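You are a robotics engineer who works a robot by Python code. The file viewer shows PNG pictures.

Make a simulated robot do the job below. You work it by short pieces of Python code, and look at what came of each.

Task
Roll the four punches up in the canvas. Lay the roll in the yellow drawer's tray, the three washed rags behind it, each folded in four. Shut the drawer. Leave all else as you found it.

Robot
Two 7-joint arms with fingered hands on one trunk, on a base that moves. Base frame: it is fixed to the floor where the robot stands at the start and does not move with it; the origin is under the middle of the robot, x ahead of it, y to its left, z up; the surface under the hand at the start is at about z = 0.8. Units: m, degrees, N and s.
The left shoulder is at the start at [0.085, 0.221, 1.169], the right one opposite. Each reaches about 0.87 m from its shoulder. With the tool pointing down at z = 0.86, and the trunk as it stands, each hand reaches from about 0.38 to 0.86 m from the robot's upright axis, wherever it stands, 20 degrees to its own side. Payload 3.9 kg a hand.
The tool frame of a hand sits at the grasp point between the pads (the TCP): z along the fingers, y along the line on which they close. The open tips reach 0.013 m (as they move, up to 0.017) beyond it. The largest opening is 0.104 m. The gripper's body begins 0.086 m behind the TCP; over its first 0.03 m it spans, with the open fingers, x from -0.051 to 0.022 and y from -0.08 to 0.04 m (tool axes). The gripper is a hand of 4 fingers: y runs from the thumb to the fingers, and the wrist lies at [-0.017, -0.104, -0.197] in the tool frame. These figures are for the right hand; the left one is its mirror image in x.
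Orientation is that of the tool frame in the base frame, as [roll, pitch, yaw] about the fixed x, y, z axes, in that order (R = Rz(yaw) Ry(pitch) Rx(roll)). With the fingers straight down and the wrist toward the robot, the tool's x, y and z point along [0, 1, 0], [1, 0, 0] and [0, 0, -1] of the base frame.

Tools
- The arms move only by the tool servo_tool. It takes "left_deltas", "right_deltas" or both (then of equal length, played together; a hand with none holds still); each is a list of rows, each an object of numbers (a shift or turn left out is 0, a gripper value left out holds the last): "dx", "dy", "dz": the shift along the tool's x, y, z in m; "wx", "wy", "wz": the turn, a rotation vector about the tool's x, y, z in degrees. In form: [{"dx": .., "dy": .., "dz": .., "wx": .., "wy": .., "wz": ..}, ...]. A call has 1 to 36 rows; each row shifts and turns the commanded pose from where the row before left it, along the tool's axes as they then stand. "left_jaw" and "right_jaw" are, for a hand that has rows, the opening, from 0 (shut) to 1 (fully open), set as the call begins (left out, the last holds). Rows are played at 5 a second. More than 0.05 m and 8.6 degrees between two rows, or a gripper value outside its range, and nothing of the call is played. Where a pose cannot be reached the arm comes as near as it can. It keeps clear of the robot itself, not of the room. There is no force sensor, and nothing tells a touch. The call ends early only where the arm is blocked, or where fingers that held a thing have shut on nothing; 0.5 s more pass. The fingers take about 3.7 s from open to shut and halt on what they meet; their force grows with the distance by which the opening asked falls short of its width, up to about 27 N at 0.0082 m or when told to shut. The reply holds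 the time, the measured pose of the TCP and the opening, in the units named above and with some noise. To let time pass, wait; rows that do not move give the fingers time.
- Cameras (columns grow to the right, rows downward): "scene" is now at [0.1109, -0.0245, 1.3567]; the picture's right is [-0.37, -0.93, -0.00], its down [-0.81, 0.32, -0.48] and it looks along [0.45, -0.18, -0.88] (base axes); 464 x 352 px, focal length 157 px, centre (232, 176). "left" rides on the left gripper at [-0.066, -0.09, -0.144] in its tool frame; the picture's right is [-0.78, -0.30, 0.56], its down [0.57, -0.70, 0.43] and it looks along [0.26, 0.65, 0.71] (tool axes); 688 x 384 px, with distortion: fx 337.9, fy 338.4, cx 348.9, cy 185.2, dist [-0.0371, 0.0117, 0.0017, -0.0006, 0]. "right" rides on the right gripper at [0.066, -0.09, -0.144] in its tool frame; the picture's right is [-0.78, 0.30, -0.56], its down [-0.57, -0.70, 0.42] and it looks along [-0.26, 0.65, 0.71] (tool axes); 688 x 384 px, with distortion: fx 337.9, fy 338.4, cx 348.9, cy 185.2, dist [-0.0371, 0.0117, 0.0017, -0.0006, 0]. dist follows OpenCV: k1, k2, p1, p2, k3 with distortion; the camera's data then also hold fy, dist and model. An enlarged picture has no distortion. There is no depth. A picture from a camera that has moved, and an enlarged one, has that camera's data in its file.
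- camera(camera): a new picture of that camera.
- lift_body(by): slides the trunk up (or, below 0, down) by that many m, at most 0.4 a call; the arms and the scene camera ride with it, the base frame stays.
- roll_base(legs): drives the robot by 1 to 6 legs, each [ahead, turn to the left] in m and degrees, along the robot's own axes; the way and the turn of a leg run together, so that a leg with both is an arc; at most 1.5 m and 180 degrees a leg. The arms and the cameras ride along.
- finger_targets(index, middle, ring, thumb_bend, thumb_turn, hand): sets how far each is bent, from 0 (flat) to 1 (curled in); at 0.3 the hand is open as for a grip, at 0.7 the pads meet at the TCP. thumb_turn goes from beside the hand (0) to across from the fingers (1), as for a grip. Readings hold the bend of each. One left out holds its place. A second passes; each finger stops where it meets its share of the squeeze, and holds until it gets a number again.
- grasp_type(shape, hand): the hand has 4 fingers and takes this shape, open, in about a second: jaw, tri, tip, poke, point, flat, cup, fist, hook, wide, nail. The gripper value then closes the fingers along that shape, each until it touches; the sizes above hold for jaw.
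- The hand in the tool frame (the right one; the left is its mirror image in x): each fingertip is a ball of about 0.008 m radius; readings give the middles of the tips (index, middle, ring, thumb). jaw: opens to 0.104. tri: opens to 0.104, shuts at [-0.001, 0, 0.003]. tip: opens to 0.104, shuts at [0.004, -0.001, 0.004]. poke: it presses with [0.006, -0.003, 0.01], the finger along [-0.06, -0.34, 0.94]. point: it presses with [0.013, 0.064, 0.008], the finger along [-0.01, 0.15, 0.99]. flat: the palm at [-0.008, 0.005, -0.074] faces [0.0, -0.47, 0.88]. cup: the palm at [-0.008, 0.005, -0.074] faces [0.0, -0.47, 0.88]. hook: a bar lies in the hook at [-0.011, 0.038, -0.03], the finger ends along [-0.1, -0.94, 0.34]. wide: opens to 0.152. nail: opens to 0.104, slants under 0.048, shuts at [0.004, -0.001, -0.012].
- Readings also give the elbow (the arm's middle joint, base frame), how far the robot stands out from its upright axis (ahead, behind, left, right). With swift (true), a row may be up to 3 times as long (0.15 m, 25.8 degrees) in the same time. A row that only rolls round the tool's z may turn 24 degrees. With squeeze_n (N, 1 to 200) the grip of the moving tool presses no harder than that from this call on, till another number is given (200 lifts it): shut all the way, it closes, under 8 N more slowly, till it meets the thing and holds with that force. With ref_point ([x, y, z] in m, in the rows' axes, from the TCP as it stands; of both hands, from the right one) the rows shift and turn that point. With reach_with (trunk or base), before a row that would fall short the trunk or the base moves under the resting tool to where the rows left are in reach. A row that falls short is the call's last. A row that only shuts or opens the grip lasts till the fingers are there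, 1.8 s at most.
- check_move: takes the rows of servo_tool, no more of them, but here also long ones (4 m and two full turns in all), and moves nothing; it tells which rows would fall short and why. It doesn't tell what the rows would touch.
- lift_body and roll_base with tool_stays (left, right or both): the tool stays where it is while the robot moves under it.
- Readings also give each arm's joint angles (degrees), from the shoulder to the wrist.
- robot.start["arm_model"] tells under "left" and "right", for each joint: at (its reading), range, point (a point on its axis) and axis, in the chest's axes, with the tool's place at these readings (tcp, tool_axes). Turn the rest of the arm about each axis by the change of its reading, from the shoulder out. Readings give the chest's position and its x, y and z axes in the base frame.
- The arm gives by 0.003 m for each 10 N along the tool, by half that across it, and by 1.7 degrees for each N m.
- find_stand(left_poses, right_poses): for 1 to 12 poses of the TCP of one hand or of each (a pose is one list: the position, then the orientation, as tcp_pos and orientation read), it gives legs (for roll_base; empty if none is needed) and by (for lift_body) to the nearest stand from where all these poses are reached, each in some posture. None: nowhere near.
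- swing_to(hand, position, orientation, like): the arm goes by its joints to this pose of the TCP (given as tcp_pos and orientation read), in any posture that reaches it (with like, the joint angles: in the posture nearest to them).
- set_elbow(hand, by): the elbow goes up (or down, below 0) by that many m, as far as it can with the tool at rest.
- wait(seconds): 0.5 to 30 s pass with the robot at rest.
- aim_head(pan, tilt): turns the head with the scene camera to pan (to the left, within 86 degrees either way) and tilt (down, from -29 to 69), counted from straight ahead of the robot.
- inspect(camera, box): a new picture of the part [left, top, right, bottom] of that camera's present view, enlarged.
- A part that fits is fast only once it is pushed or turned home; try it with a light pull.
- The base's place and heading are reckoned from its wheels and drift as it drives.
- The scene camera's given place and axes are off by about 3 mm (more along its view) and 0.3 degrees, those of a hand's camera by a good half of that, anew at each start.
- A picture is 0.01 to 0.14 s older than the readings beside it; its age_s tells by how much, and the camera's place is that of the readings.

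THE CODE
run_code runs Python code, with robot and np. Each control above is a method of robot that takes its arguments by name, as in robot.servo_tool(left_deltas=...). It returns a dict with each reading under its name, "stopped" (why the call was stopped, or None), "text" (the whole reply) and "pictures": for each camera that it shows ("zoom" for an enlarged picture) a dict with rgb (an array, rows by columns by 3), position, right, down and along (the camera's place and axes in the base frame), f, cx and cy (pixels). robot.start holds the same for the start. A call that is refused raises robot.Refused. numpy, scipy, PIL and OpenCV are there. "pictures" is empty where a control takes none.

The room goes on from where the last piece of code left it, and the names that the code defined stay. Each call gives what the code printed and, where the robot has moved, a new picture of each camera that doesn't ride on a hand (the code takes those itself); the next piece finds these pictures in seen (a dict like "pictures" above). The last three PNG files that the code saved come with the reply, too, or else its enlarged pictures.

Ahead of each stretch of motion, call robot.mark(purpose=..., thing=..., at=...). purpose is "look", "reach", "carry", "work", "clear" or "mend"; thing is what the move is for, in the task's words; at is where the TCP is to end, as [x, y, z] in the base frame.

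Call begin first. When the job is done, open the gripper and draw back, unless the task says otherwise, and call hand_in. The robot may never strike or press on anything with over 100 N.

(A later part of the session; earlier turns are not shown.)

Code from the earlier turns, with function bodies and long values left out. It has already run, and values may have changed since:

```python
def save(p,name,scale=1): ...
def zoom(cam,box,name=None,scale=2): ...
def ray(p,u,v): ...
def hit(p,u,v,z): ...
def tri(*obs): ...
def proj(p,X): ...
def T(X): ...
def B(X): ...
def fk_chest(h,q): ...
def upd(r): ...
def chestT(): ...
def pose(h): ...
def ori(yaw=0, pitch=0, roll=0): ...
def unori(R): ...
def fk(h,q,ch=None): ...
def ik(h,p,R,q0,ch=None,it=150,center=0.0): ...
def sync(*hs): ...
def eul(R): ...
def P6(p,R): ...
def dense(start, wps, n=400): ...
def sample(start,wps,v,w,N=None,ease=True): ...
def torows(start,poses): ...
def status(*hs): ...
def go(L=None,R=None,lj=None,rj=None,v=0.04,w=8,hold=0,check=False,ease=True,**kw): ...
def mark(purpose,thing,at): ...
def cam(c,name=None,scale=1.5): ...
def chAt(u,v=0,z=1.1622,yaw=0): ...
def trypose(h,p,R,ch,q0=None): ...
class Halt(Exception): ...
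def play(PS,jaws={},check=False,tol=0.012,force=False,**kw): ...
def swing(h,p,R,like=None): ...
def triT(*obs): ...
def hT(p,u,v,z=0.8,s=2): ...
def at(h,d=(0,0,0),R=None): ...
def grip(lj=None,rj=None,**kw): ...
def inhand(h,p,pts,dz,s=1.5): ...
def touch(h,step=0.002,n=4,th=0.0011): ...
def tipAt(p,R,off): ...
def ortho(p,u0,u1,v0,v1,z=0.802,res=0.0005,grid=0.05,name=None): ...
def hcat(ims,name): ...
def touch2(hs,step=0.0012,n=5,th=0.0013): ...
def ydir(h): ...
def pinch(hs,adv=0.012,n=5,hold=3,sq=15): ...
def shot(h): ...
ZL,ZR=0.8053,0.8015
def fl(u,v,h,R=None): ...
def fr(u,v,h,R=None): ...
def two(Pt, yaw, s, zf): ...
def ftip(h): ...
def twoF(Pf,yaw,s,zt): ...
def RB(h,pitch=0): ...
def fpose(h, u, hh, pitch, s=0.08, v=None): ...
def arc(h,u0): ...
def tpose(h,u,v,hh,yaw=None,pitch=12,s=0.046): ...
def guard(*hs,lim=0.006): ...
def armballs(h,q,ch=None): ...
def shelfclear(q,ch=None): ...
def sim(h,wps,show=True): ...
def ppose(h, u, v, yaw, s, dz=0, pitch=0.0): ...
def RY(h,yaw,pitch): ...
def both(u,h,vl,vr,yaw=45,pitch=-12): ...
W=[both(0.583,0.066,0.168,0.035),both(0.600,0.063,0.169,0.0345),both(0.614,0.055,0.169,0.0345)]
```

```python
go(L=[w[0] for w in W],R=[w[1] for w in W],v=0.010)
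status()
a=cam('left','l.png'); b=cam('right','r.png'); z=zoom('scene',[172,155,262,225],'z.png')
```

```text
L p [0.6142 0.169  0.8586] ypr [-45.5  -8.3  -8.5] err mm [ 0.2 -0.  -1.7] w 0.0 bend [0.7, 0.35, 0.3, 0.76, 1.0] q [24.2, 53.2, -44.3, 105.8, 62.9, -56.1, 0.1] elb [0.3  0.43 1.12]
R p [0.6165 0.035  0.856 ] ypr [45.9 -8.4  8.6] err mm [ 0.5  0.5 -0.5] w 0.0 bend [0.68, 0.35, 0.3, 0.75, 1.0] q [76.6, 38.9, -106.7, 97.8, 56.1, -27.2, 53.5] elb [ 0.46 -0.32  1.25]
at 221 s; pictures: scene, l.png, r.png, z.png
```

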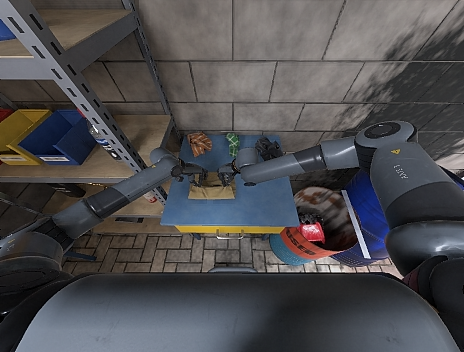

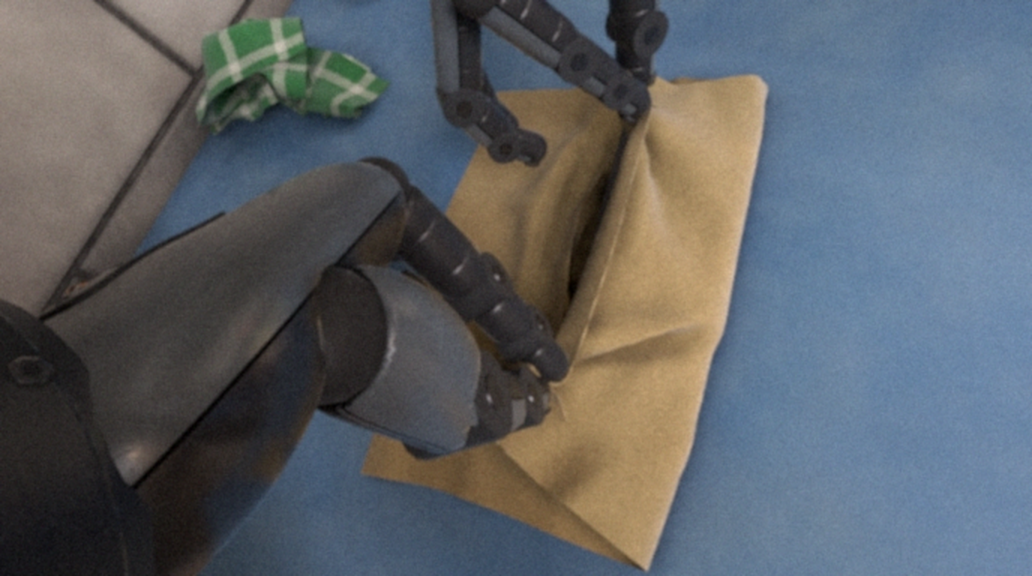

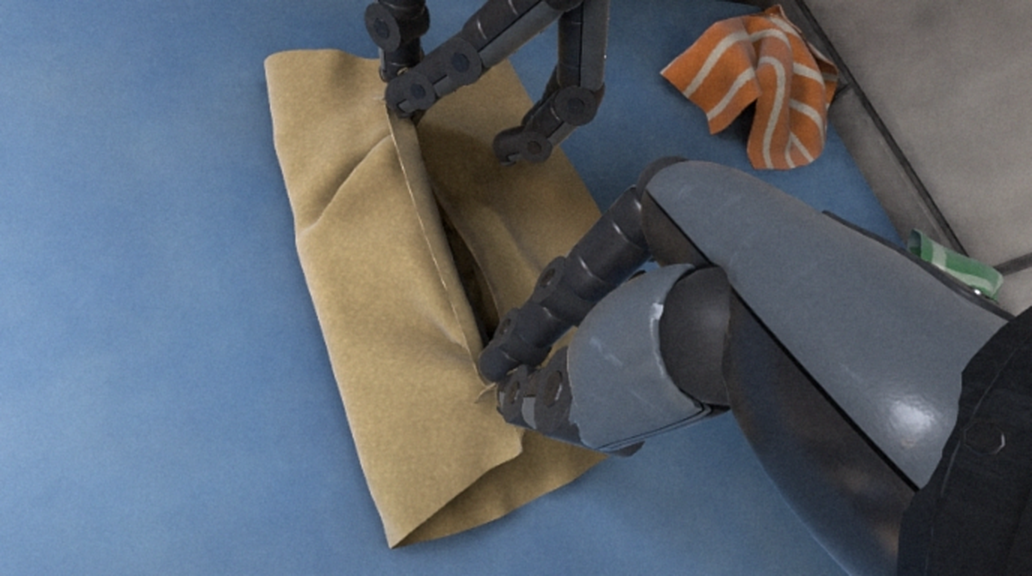

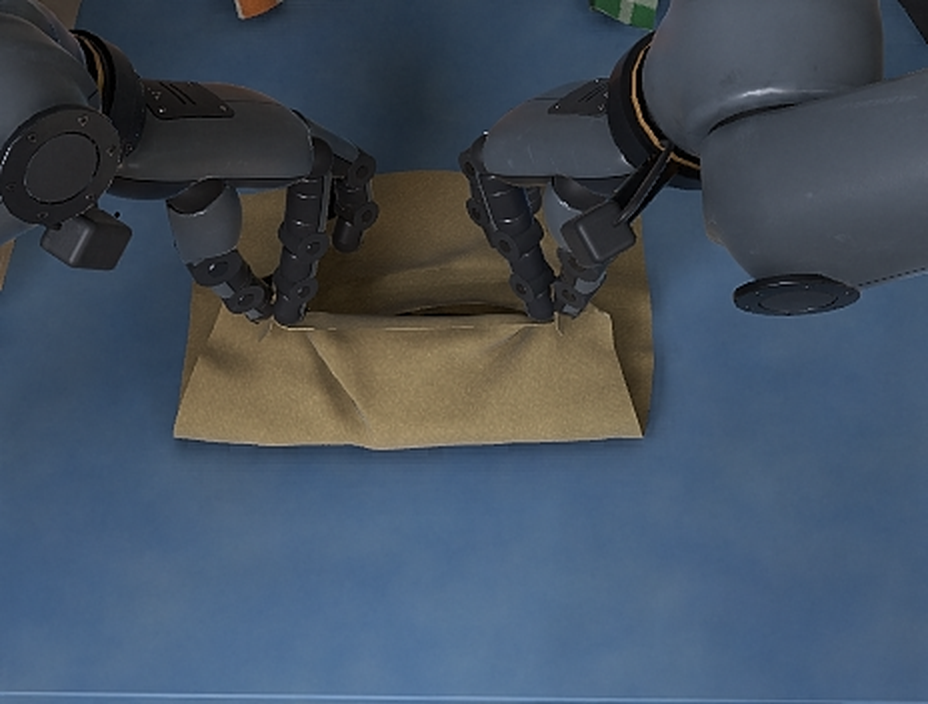

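```python
for pt in [(178,437),(300,446),(380,448),(520,440),(640,437)]:
    print(pt, np.round(hT(z,pt[0],pt[1],z=0.805,s=2),4))
for pt in [(400,311),(500,313),(420,170),(640,200),(200,200)]:
    print(pt, np.round(hT(z,pt[0],pt[1],z=0.808,s=2),4))
zl=zoom('left',[300,40,480,280],'zl.png'); zr=zoom('right',[230,60,410,300],'zr.png')
```

```text
(178, 437) [0.5632 0.2107 0.805 ]
(300, 446) [0.5587 0.1521 0.805 ]
(380, 448) [0.5579 0.114  0.805 ]
(520, 440) [0.5624 0.0478 0.805 ]
(640, 437) [ 0.5643 -0.0093  0.805 ]
(400, 311) [0.632  0.1104 0.808 ]
(500, 313) [0.6311 0.0603 0.808 ]
(420, 170) [0.7197 0.107  0.808 ]
(640, 200) [ 0.7007 -0.0098  0.808 ]
(200, 200) [0.6995 0.2209 0.808 ]
at 221 s; pictures: zl.png, zr.png
```

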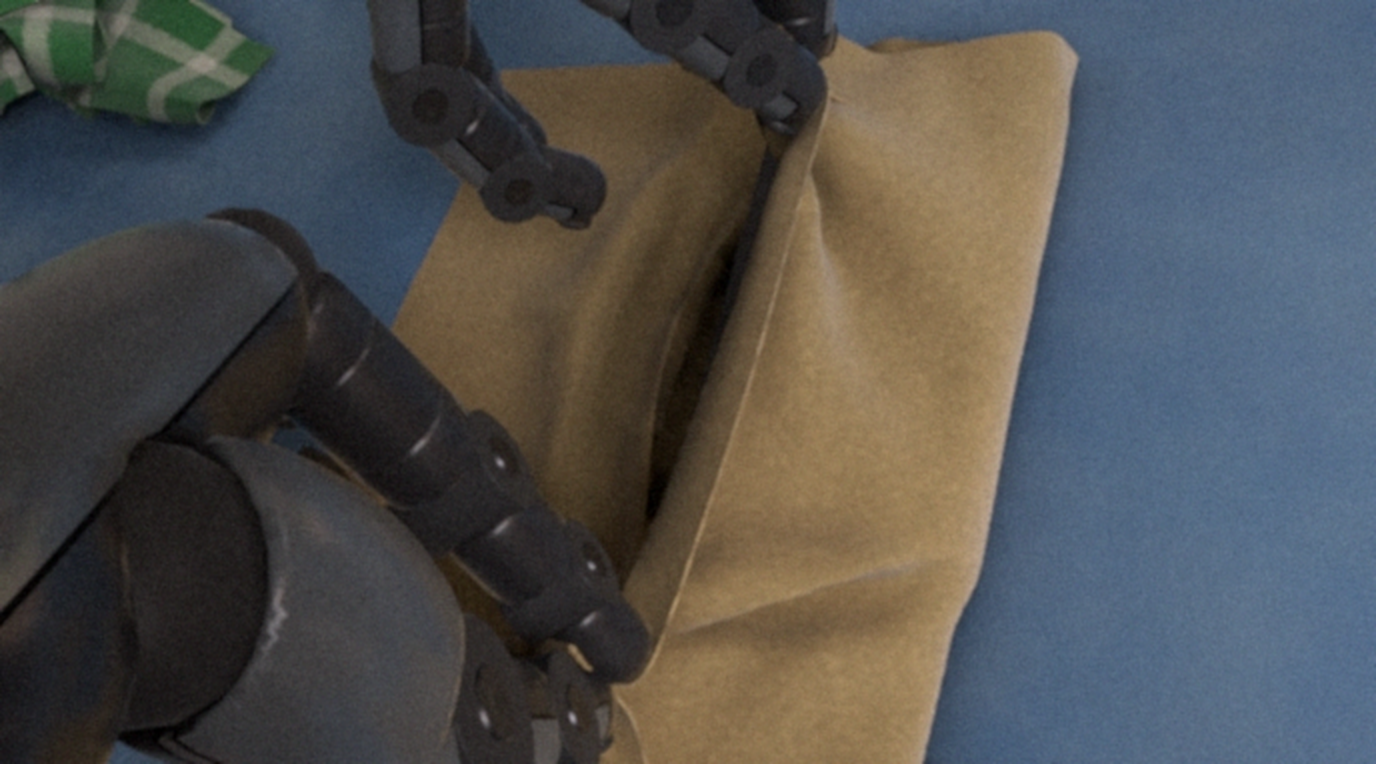

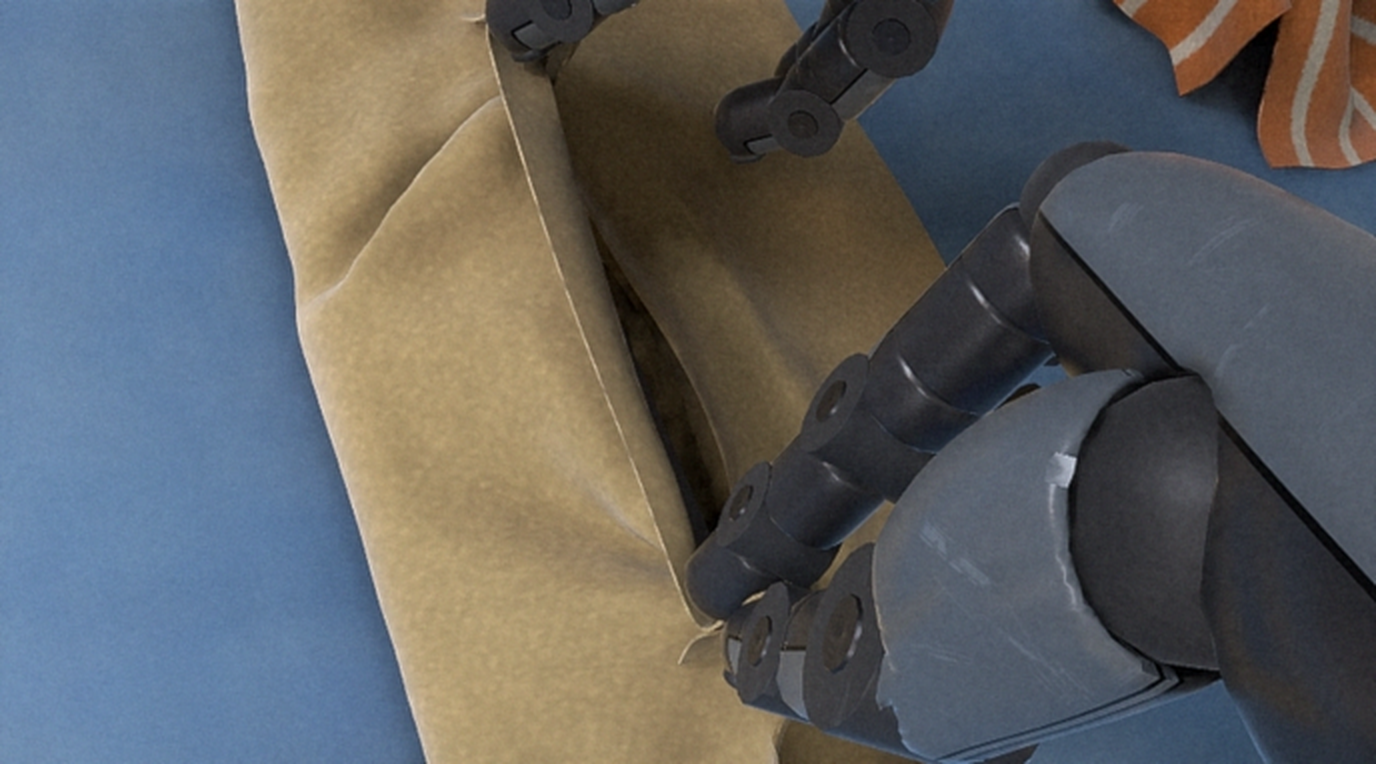

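```python
W=[both(0.630,0.044,0.169,0.0345),both(0.639,0.034,0.169,0.0345,pitch=-10),both(0.643,0.026,0.169,0.0345,pitch=-9)]
go(L=[w[0] for w in W],R=[w[1] for w in W],v=0.008)
status()
a=cam('left','l.png'); b=cam('right','r.png'); z=zoom('scene',[172,155,262,225],'z.png')
```

```text
L p [0.6432 0.1693 0.8305] ypr [-45.2  -6.1  -6.3] err mm [ 0.2  0.3 -0.8] w 0.0 bend [0.7, 0.35, 0.3, 0.76, 1.0] q [25.9, 48.6, -46.1, 97.4, 61.1, -51.5, -4.3] elb [0.31 0.42 1.11]
R p [0.6453 0.0344 0.8276] ypr [45.8 -6.5  6.5] err mm [ 0.3 -0.1  0.1] w 0.0 bend [0.68, 0.35, 0.3, 0.75, 1.0] q [73.3, 34.5, -106.7, 88.7, 54.1, -24.1, 51.1] elb [ 0.46 -0.3   1.23]
at 223 s; pictures: scene, l.png, r.png, z.png
```

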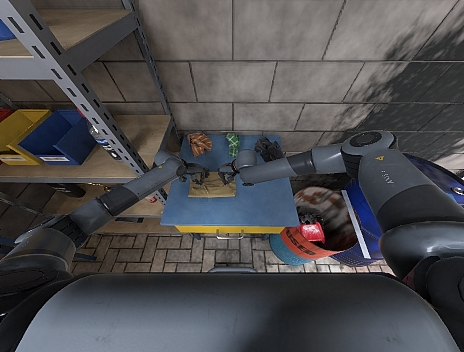

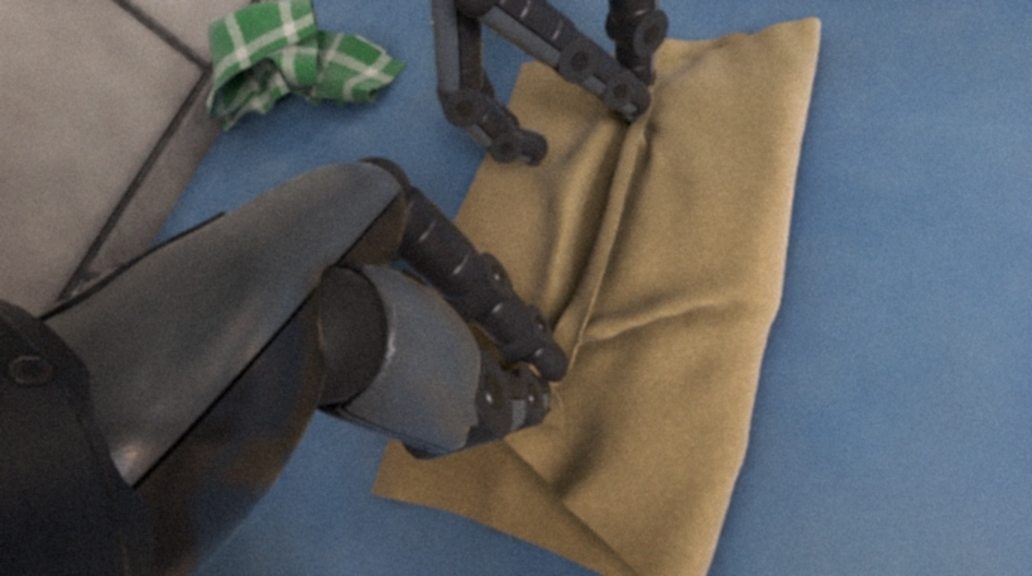

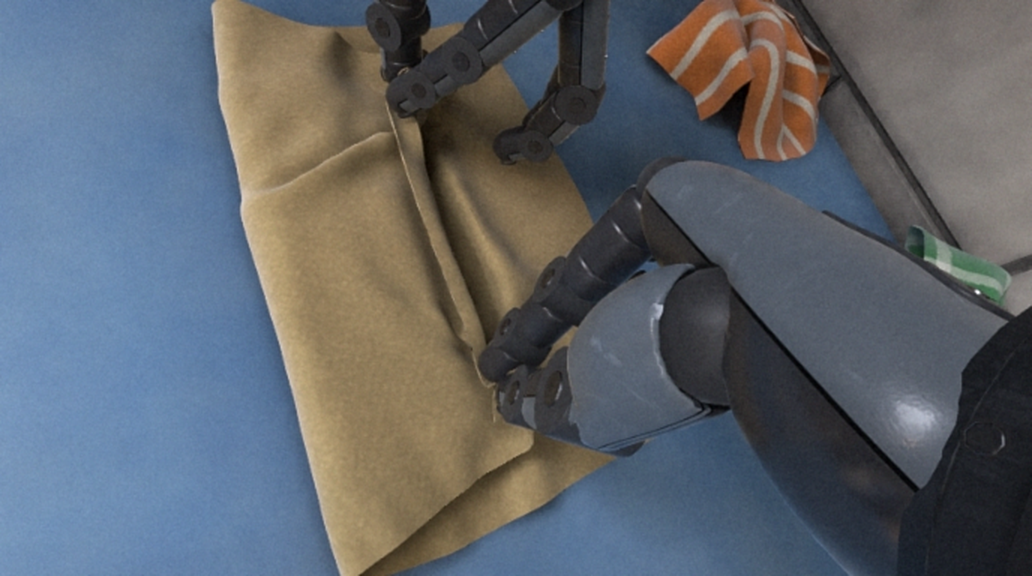

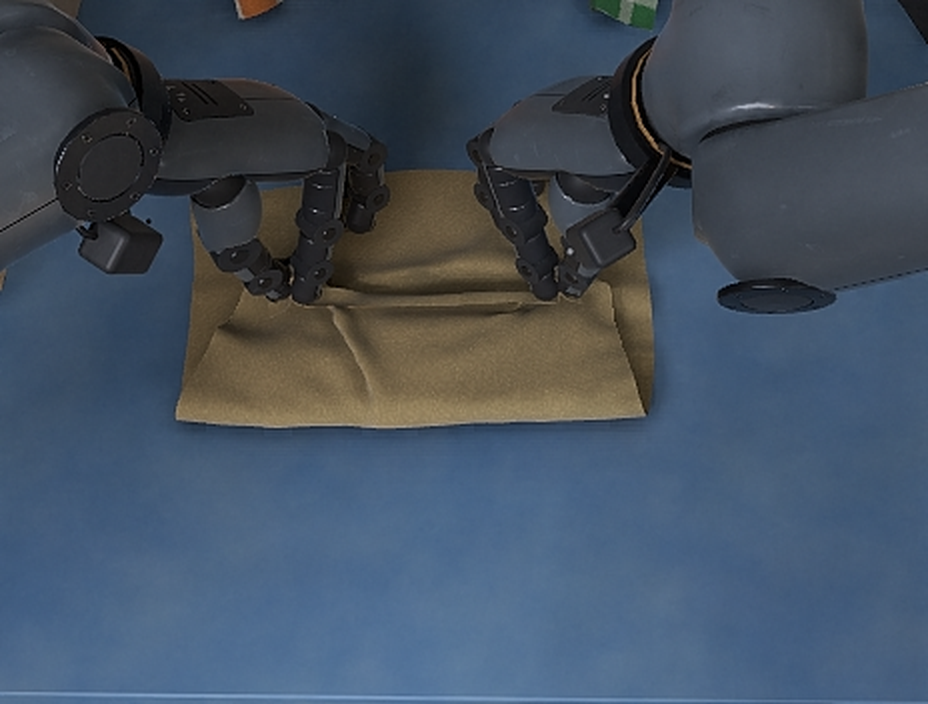

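```python
mark('clear','canvas',[0.69,0.10,0.87])
W=[both(0.644,0.027,0.1695,0.034,pitch=-9)]
go(L=[w[0] for w in W],R=[w[1] for w in W],lj=0.37,rj=0.37,hold=4)
status()
WL=[(np.array([0.650,0.175,ZL+0.05]),RY('left',42,-6)),(np.array([0.675,0.20,ZL+0.075]),RY('left',25,0))]
WR=[(np.array([0.652,0.028,ZR+0.05]),RY('right',42,-6)),(np.array([0.675,0.005,ZR+0.075]),RY('right',25,0))]
sim('left',WL)
go(L=WL,R=WR,v=0.02)
status()
a=cam('left','l.png'); b=cam('right','r.png'); z=zoom('scene',[172,155,262,225],'z.png')
```

```text
L p [0.6442 0.1691 0.831 ] ypr [-45.1  -6.2  -6.3] err mm [ 0.2 -0.4 -1.3] w 0.0392 bend [0.55, 0.54, 0.55, 0.54, 1.0] q [26.1, 48.5, -46.1, 97.2, 61.2, -51.6, -4.4] elb [0.31 0.42 1.11]
R p [0.6464 0.0346 0.8283] ypr [45.8 -6.5  6.6] err mm [ 0.4  0.6 -0.2] w 0.04 bend [0.55, 0.55, 0.55, 0.54, 1.0] q [73.5, 34.5, -106.7, 88.7, 54.5, -24.1, 50.9] elb [ 0.46 -0.3   1.23]
left min shelf clearance 0.020 max err 0.000 q [ 20.  50. -40. 105.  37. -51.  23.] elb [0.28 0.43 1.1 ] wr [0.59 0.26 1.08]
L p [0.6754 0.2006 0.8794] ypr [-24.6   0.2  -0. ] err mm [ 0.4  0.6 -0.9] w 0.0386 bend [0.55, 0.55, 0.55, 0.54, 1.0] q [19.2, 49.7, -39.7, 105.1, 36.6, -51.3, 22.6] elb [0.28 0.43 1.1 ]
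R p [0.676  0.0053 0.8766] ypr [24.7  0.2  0.3] err mm [1.  0.3 0.1] w 0.0397 bend [0.55, 0.55, 0.55, 0.54, 1.0] q [66.3, 41.6, -96.4, 97.6, 27.6, -43.6, 78.2] elb [ 0.44 -0.34  1.21]
at 226 s; pictures: scene, l.png, r.png, z.png
```

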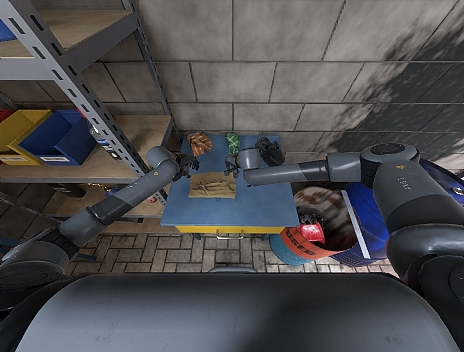

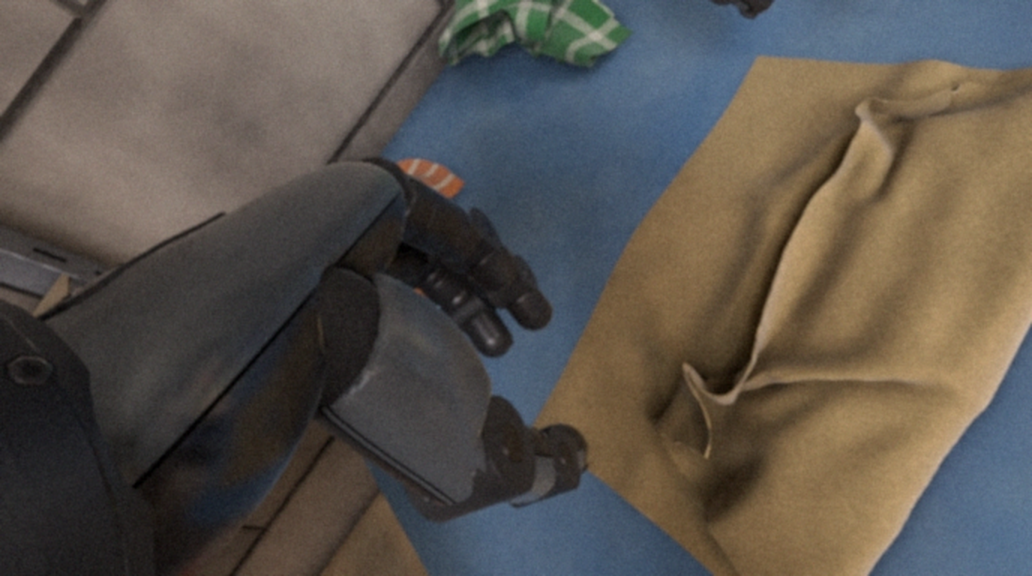

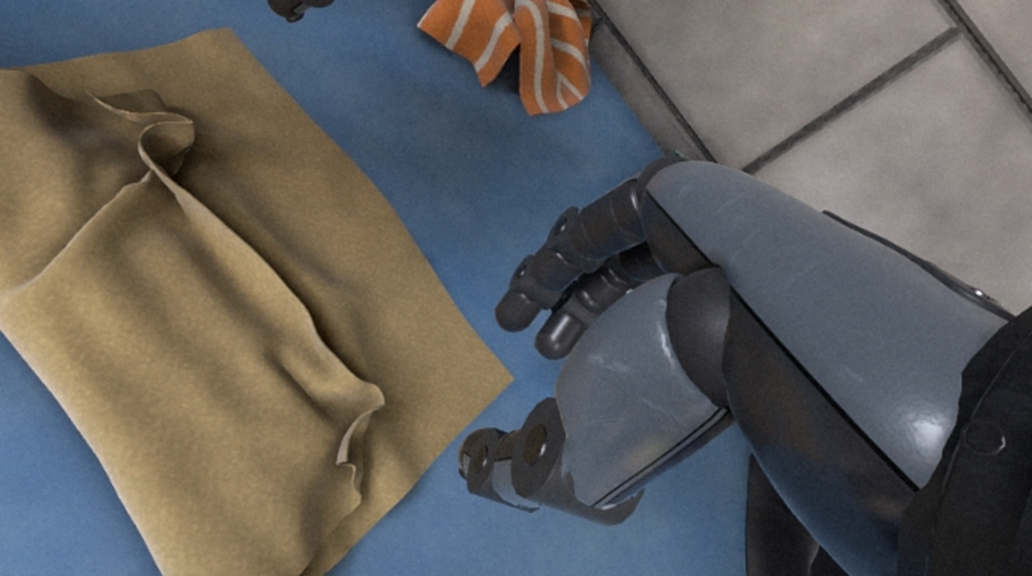

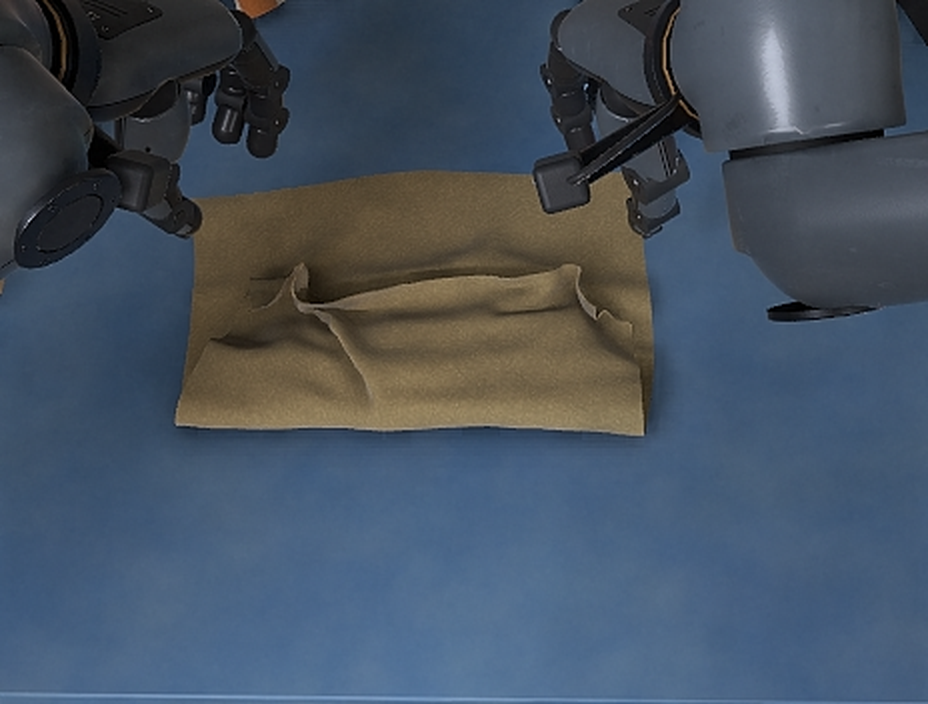

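```python
o=ortho(z,0.54,0.76,-0.05,0.26,z=0.803,res=0.0004,grid=0.02,name='o.png')
for pt in [(196,200),(250,194),(300,186),(350,177),(420,170),(480,171),(530,175),(620,172),(650,290),(193,280)]:
    print(pt, np.round(hT(z,pt[0],pt[1],z=0.803,s=2),4))
for pt in [(233,27),(300,110),(360,165),(420,255),(513,380),(400,500)]:
    print('r',pt, np.round(hT(b,pt[0],pt[1],z=ZR,s=1.5),4))
for pt in [(756,57),(700,150),(640,225),(590,320),(535,425),(700,555)]:
    print('l',pt, np.round(hT(a,pt[0],pt[1],z=ZL,s=1.5),4))
print(ppose('left',0.68,0.2,-60,0.054))
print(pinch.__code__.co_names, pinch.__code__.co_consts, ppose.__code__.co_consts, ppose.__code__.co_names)
for yw in (45,55,65,75):
    p,R=ppose('left',0.70-0.054*np.cos(np.radians(yw)),0.145+0.054*np.sin(np.radians(yw)),-yw,0.054)
    print(yw,np.round(p,3)); sim('left',[(p+[0,0,0.02],R),(p,R)])
    p,R=ppose('right',0.712-0.054*np.cos(np.radians(yw)),0.06-0.054*np.sin(np.radians(yw)),yw,0.054)
    print(yw,np.round(p,3)); sim('right',[(p+[0,0,0.02],R),(p,R)])
```

```text
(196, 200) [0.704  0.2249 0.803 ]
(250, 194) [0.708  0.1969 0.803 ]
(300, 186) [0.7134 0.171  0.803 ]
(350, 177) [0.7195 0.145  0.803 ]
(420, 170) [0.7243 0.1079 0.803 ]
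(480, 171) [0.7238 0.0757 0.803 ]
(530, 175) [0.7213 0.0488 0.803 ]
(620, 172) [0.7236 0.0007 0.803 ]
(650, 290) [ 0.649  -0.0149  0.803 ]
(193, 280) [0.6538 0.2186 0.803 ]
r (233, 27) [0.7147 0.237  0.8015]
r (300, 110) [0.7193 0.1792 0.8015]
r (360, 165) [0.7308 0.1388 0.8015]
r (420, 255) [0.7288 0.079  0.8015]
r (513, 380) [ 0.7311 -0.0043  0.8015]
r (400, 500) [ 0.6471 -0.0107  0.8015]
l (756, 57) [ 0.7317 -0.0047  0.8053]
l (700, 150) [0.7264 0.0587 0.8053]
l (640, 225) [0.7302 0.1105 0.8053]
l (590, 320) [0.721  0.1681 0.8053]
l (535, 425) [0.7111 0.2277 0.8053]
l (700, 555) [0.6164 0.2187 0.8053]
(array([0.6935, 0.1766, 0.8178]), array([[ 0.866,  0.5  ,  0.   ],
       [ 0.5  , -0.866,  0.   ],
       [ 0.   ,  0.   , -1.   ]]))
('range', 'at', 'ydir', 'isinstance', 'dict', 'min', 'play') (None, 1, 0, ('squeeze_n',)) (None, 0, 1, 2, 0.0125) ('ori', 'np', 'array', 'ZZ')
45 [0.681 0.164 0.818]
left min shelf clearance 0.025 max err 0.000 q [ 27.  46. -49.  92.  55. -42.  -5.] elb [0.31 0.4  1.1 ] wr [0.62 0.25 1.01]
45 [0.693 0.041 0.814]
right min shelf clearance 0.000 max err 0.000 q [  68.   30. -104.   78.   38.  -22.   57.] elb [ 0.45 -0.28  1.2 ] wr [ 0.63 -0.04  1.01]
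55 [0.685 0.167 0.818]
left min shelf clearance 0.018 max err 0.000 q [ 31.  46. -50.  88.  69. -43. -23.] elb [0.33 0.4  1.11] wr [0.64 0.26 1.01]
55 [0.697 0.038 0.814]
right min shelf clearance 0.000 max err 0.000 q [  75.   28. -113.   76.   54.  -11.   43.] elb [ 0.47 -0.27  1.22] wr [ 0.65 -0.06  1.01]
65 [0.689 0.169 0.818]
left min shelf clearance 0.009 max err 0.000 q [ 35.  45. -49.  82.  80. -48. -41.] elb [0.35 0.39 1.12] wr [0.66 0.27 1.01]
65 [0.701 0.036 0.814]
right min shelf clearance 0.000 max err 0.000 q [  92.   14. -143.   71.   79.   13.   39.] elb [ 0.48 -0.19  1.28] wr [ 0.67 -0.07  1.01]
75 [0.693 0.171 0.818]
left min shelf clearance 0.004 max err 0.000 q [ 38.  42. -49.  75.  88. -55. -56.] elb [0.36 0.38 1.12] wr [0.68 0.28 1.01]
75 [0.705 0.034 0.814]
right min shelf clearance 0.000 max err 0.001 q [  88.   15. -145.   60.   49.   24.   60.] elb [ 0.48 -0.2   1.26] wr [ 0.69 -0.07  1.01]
at 226 s; pictures: o.png
```

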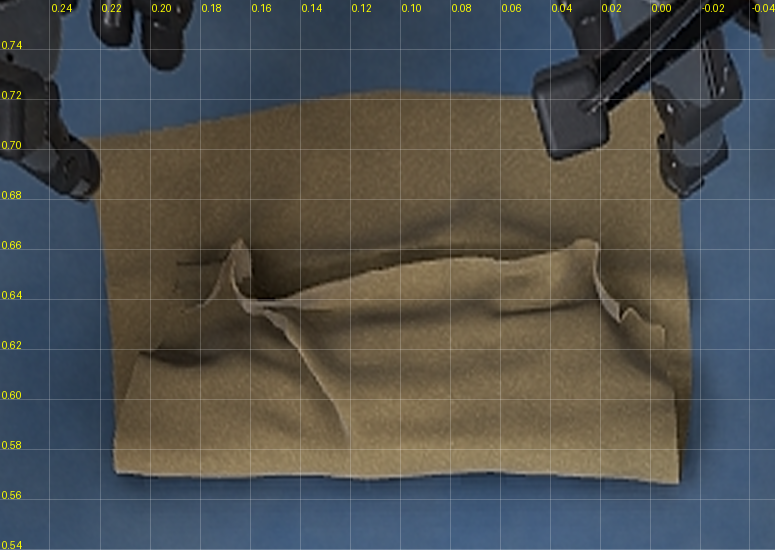

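```python
pl,Rl=ppose('left',0.679,0.2015,-50,0.054)
pr,Rr=ppose('right',0.6845,0.0146,50,0.054)
mark('reach','canvas',pl)
sim('left',[(pl+[0.004,0,0.022],Rl),(pl,Rl)])
go(L=[(pl+[0.004,0,0.022],Rl),(pl+[0,0,0.002],Rl)],R=[(pr+[0.004,0,0.022],Rr),(pr+[0,0,0.002],Rr)],v=0.015)
status()
print(touch2(['left','right'],th=0.0018,n=7))
status()
a=cam('left','l.png'); b=cam('right','r.png'); z=zoom('scene',[172,155,262,225],'z.png')
```

```text
left min shelf clearance 0.008 max err 0.000 q [ 31.  46. -49.  86.  66. -42. -19.] elb [0.33 0.4  1.11] wr [0.64 0.27 1.01]
L p [0.6968 0.1811 0.8194] ypr [-49.8  -0.1   0. ] err mm [ 0.5  0.2 -0.4] w 0.0386 bend [0.55, 0.55, 0.55, 0.54, 1.0] q [30.4, 45.7, -47.9, 86.7, 65.6, -43.1, -18.5] elb [0.33 0.4  1.11]
R p [0.7014 0.036  0.8152] ypr [50.3 -0.   0.1] err mm [-0.4  0.7 -0.8] w 0.0397 bend [0.55, 0.55, 0.55, 0.54, 1.0] q [71.4, 29.2, -107.5, 76.0, 49.2, -16.4, 46.1] elb [ 0.46 -0.28  1.21]
left touch z 0.8177 cmd 0.8150
right touch z 0.8151 cmd 0.8124
None
L p [0.6966 0.1804 0.8177] ypr [-49.7   0.2   0. ] err mm [ 0.2 -0.4  2.7] w 0.0389 bend [0.55, 0.55, 0.55, 0.54, 1.0] q [30.3, 45.4, -48.0, 86.2, 65.7, -42.6, -19.0] elb [0.33 0.4  1.11]
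R p [0.7018 0.0363 0.8151] ypr [50.3  0.3  0. ] err mm [-0.1  1.   2.7] w 0.0378 bend [0.55, 0.55, 0.55, 0.54, 1.0] q [71.1, 29.1, -107.3, 75.6, 48.9, -16.2, 46.1] elb [ 0.46 -0.28  1.21]
at 231 s; pictures: scene, l.png, r.png, z.png
```

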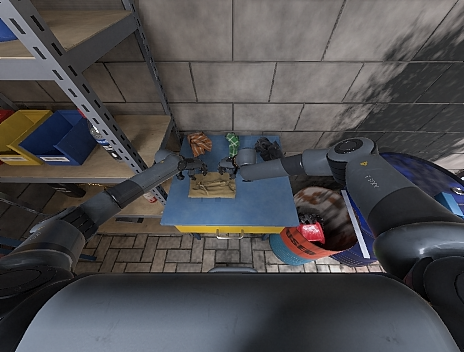

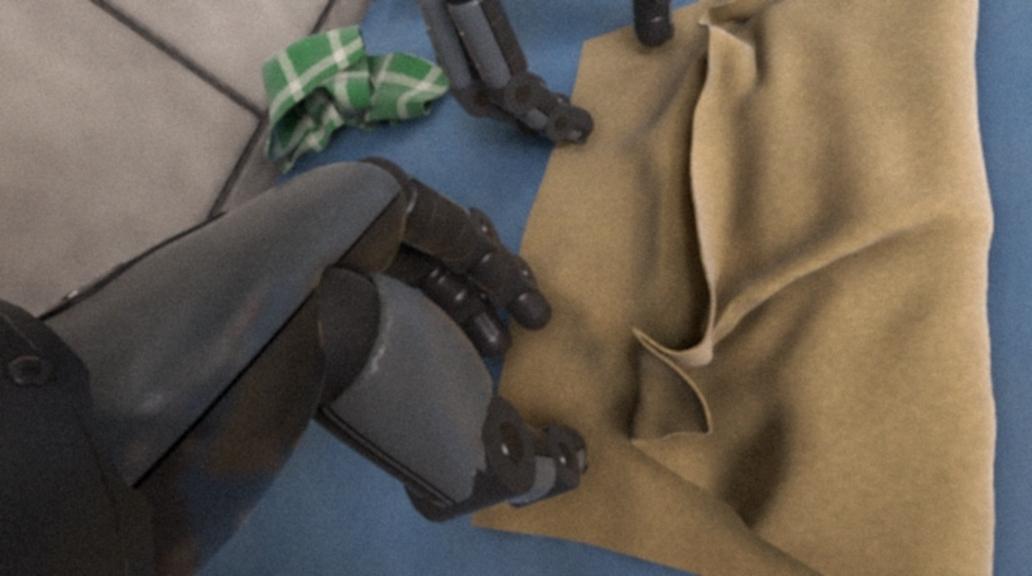

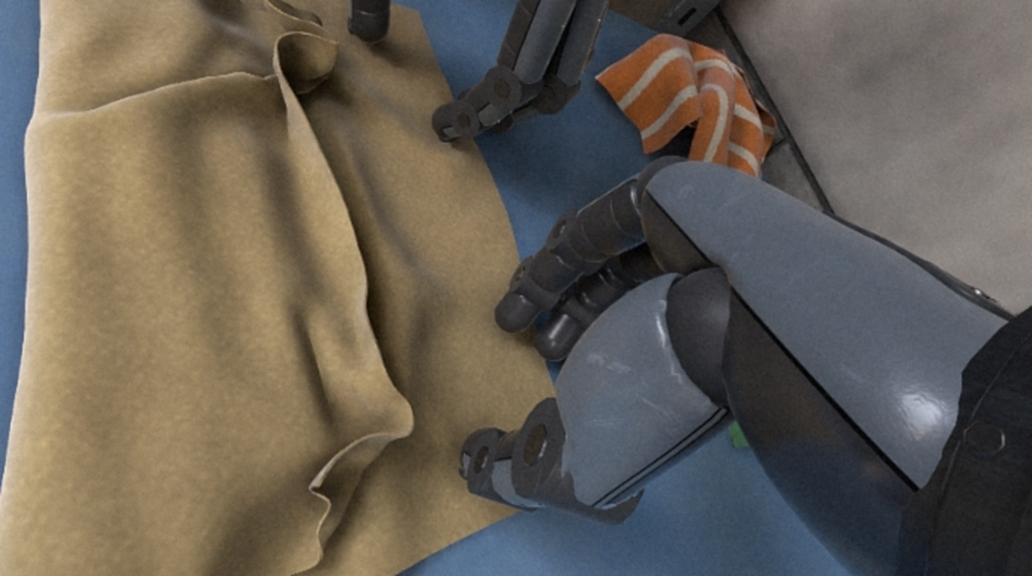

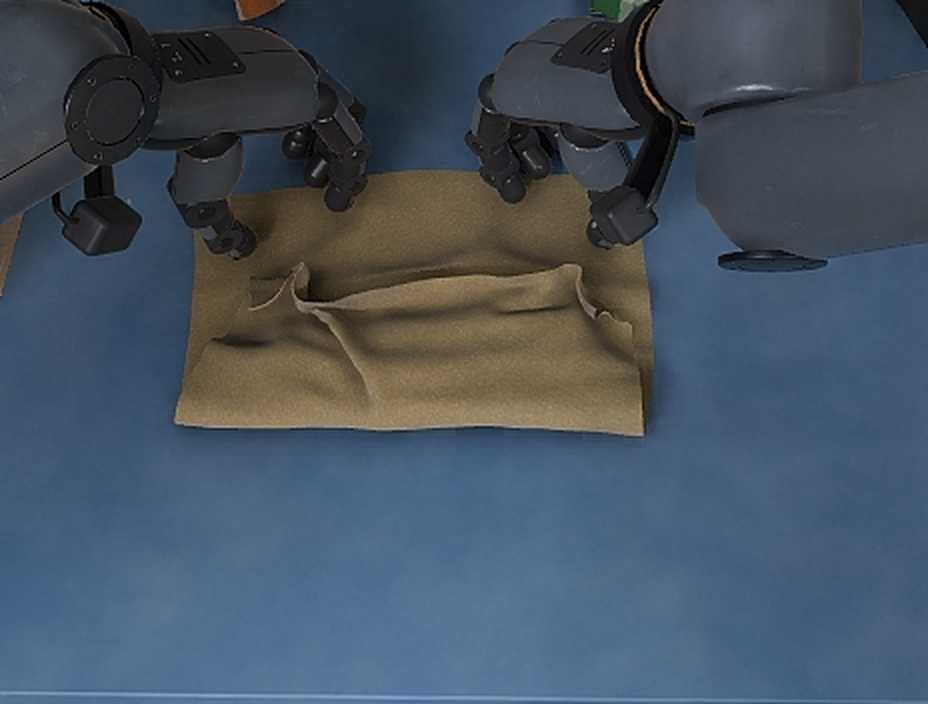

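```python
mark('work','canvas',[0.70,0.10,0.835])
pinch(['left','right'],adv=0.019,n=6,hold=3,sq=20)
status()
go(L=at('left',(-0.004,0,0.018)),R=at('right',(-0.004,0,0.018)),v=0.007)
status()
a=cam('left','l.png'); b=cam('right','r.png'); z=zoom('scene',[172,155,262,225],'z.png')
```

```text
L p [0.7087 0.165  0.8179] ypr [-49.8   0.    0.1] err mm [ 0.2 -1.3  2.9] w 0.0 bend [0.7, 0.71, 0.72, 0.7, 1.0] q [32.8, 42.5, -48.8, 83.1, 64.9, -43.2, -18.4] elb [0.34 0.39 1.11]
R p [0.7128 0.0519 0.8151] ypr [50.3 -0.   0.2] err mm [-1.3  2.1  2.7] w 0.0 bend [0.7, 0.71, 0.72, 0.7, 1.0] q [74.5, 24.3, -111.3, 70.6, 55.7, -13.8, 44.9] elb [ 0.47 -0.25  1.21]
L p [0.7049 0.1659 0.8323] ypr [-49.6  -0.1   0. ] err mm [ 0.4 -0.3 -0.7] w 0.0 bend [0.7, 0.71, 0.72, 0.7, 1.0] q [32.2, 44.5, -48.0, 86.8, 64.2, -44.7, -16.2] elb [0.34 0.4  1.11]
R p [0.7108 0.051  0.8297] ypr [50.3 -0.   0.1] err mm [ 0.7  1.2 -0.7] w 0.0 bend [0.7, 0.71, 0.72, 0.7, 1.0] q [75.3, 27.0, -109.8, 74.8, 53.9, -15.9, 46.1] elb [ 0.47 -0.26  1.22]
at 236 s; pictures: scene, l.png, r.png, z.png
```

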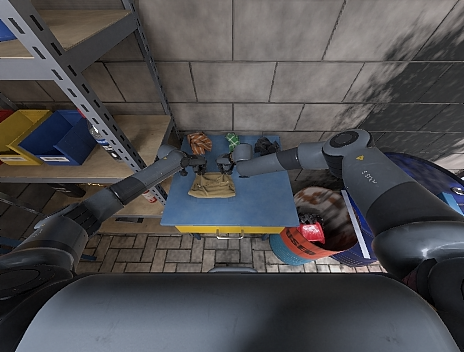

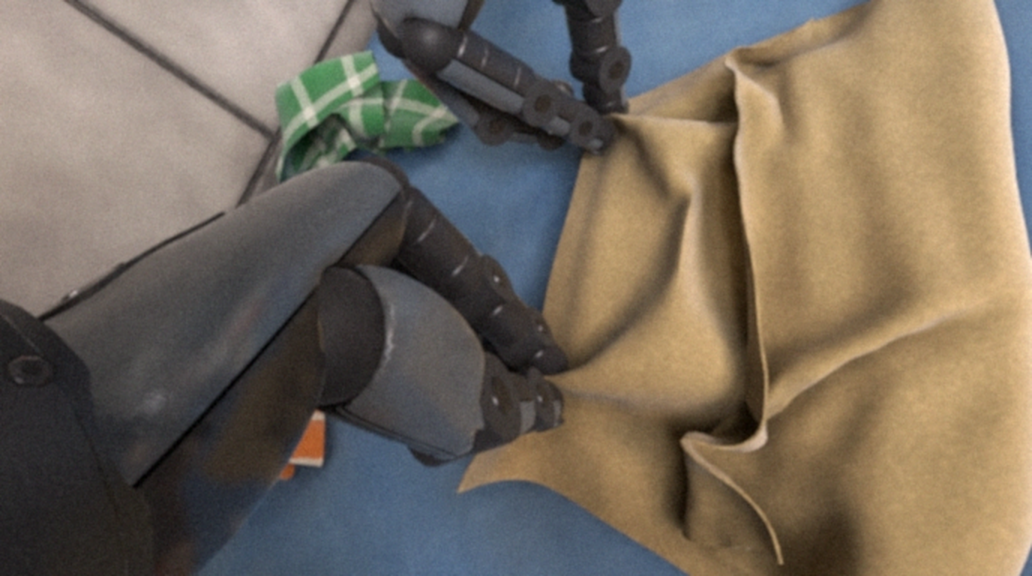

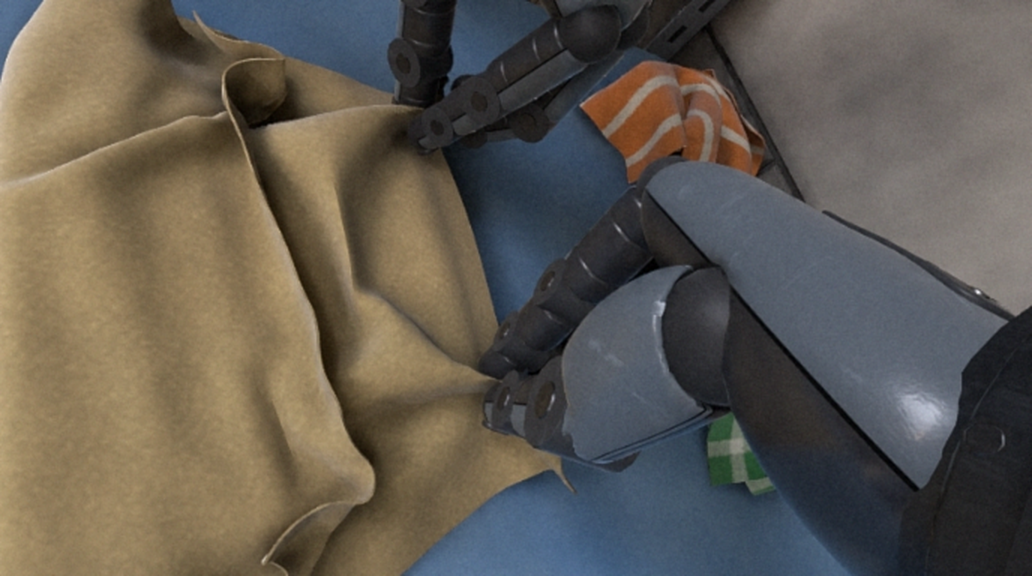

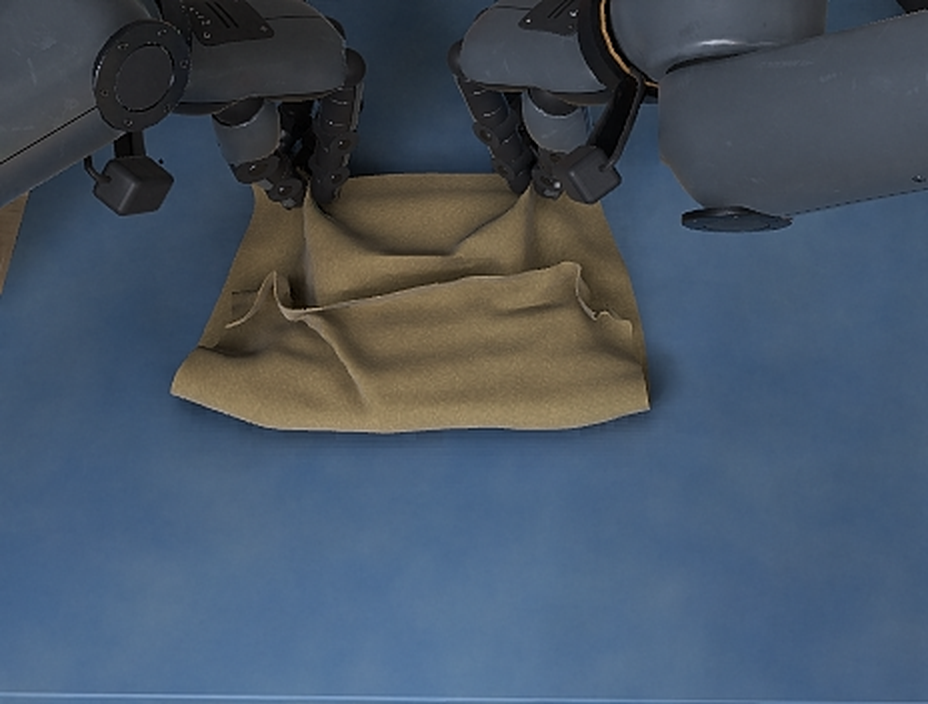

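```python
def both(u,h,vl=0.167,vr=0.049,yaw=50,pitch=0):
    return (np.array([u-0.002,vl,ZL+h]),RY('left',yaw,pitch)),(np.array([u+0.002,vr,ZR+h]),RY('right',yaw,pitch))
W=[both(0.698,0.046),both(0.680,0.065),both(0.655,0.075,pitch=3),both(0.625,0.076,pitch=6),both(0.600,0.067,pitch=9,yaw=48)]
mark('work','canvas',[0.555,0.108,0.83])
sim('left',[w[0] for w in W])
go(L=[w[0] for w in W],R=[w[1] for w in W],v=0.012)
status()
a=cam('left','l.png'); b=cam('right','r.png'); z=zoom('scene',[172,155,262,225],'z.png')
```

```text
left min shelf clearance 0.022 max err 0.000 q [  9.  58. -42. 119.  38. -39.   4.] elb [0.23 0.46 1.12] wr [0.51 0.26 1.06]
L p [0.5979 0.1668 0.8721] ypr [-48.1   6.    6.8] err mm [-0.1 -0.2 -0.2] w 0.0 bend [0.7, 0.71, 0.72, 0.7, 1.0] q [8.8, 57.5, -42.0, 118.9, 36.9, -39.2, 4.2] elb [0.23 0.46 1.12]
R p [0.6024 0.0502 0.8689] ypr [48.5  6.  -6.3] err mm [0.4 1.2 0.4] w 0.0 bend [0.7, 0.71, 0.72, 0.7, 1.0] q [60.2, 41.9, -97.3, 105.5, 10.3, -39.3, 68.0] elb [ 0.42 -0.35  1.18]
at 239 s; pictures: scene, l.png, r.png, z.png
```

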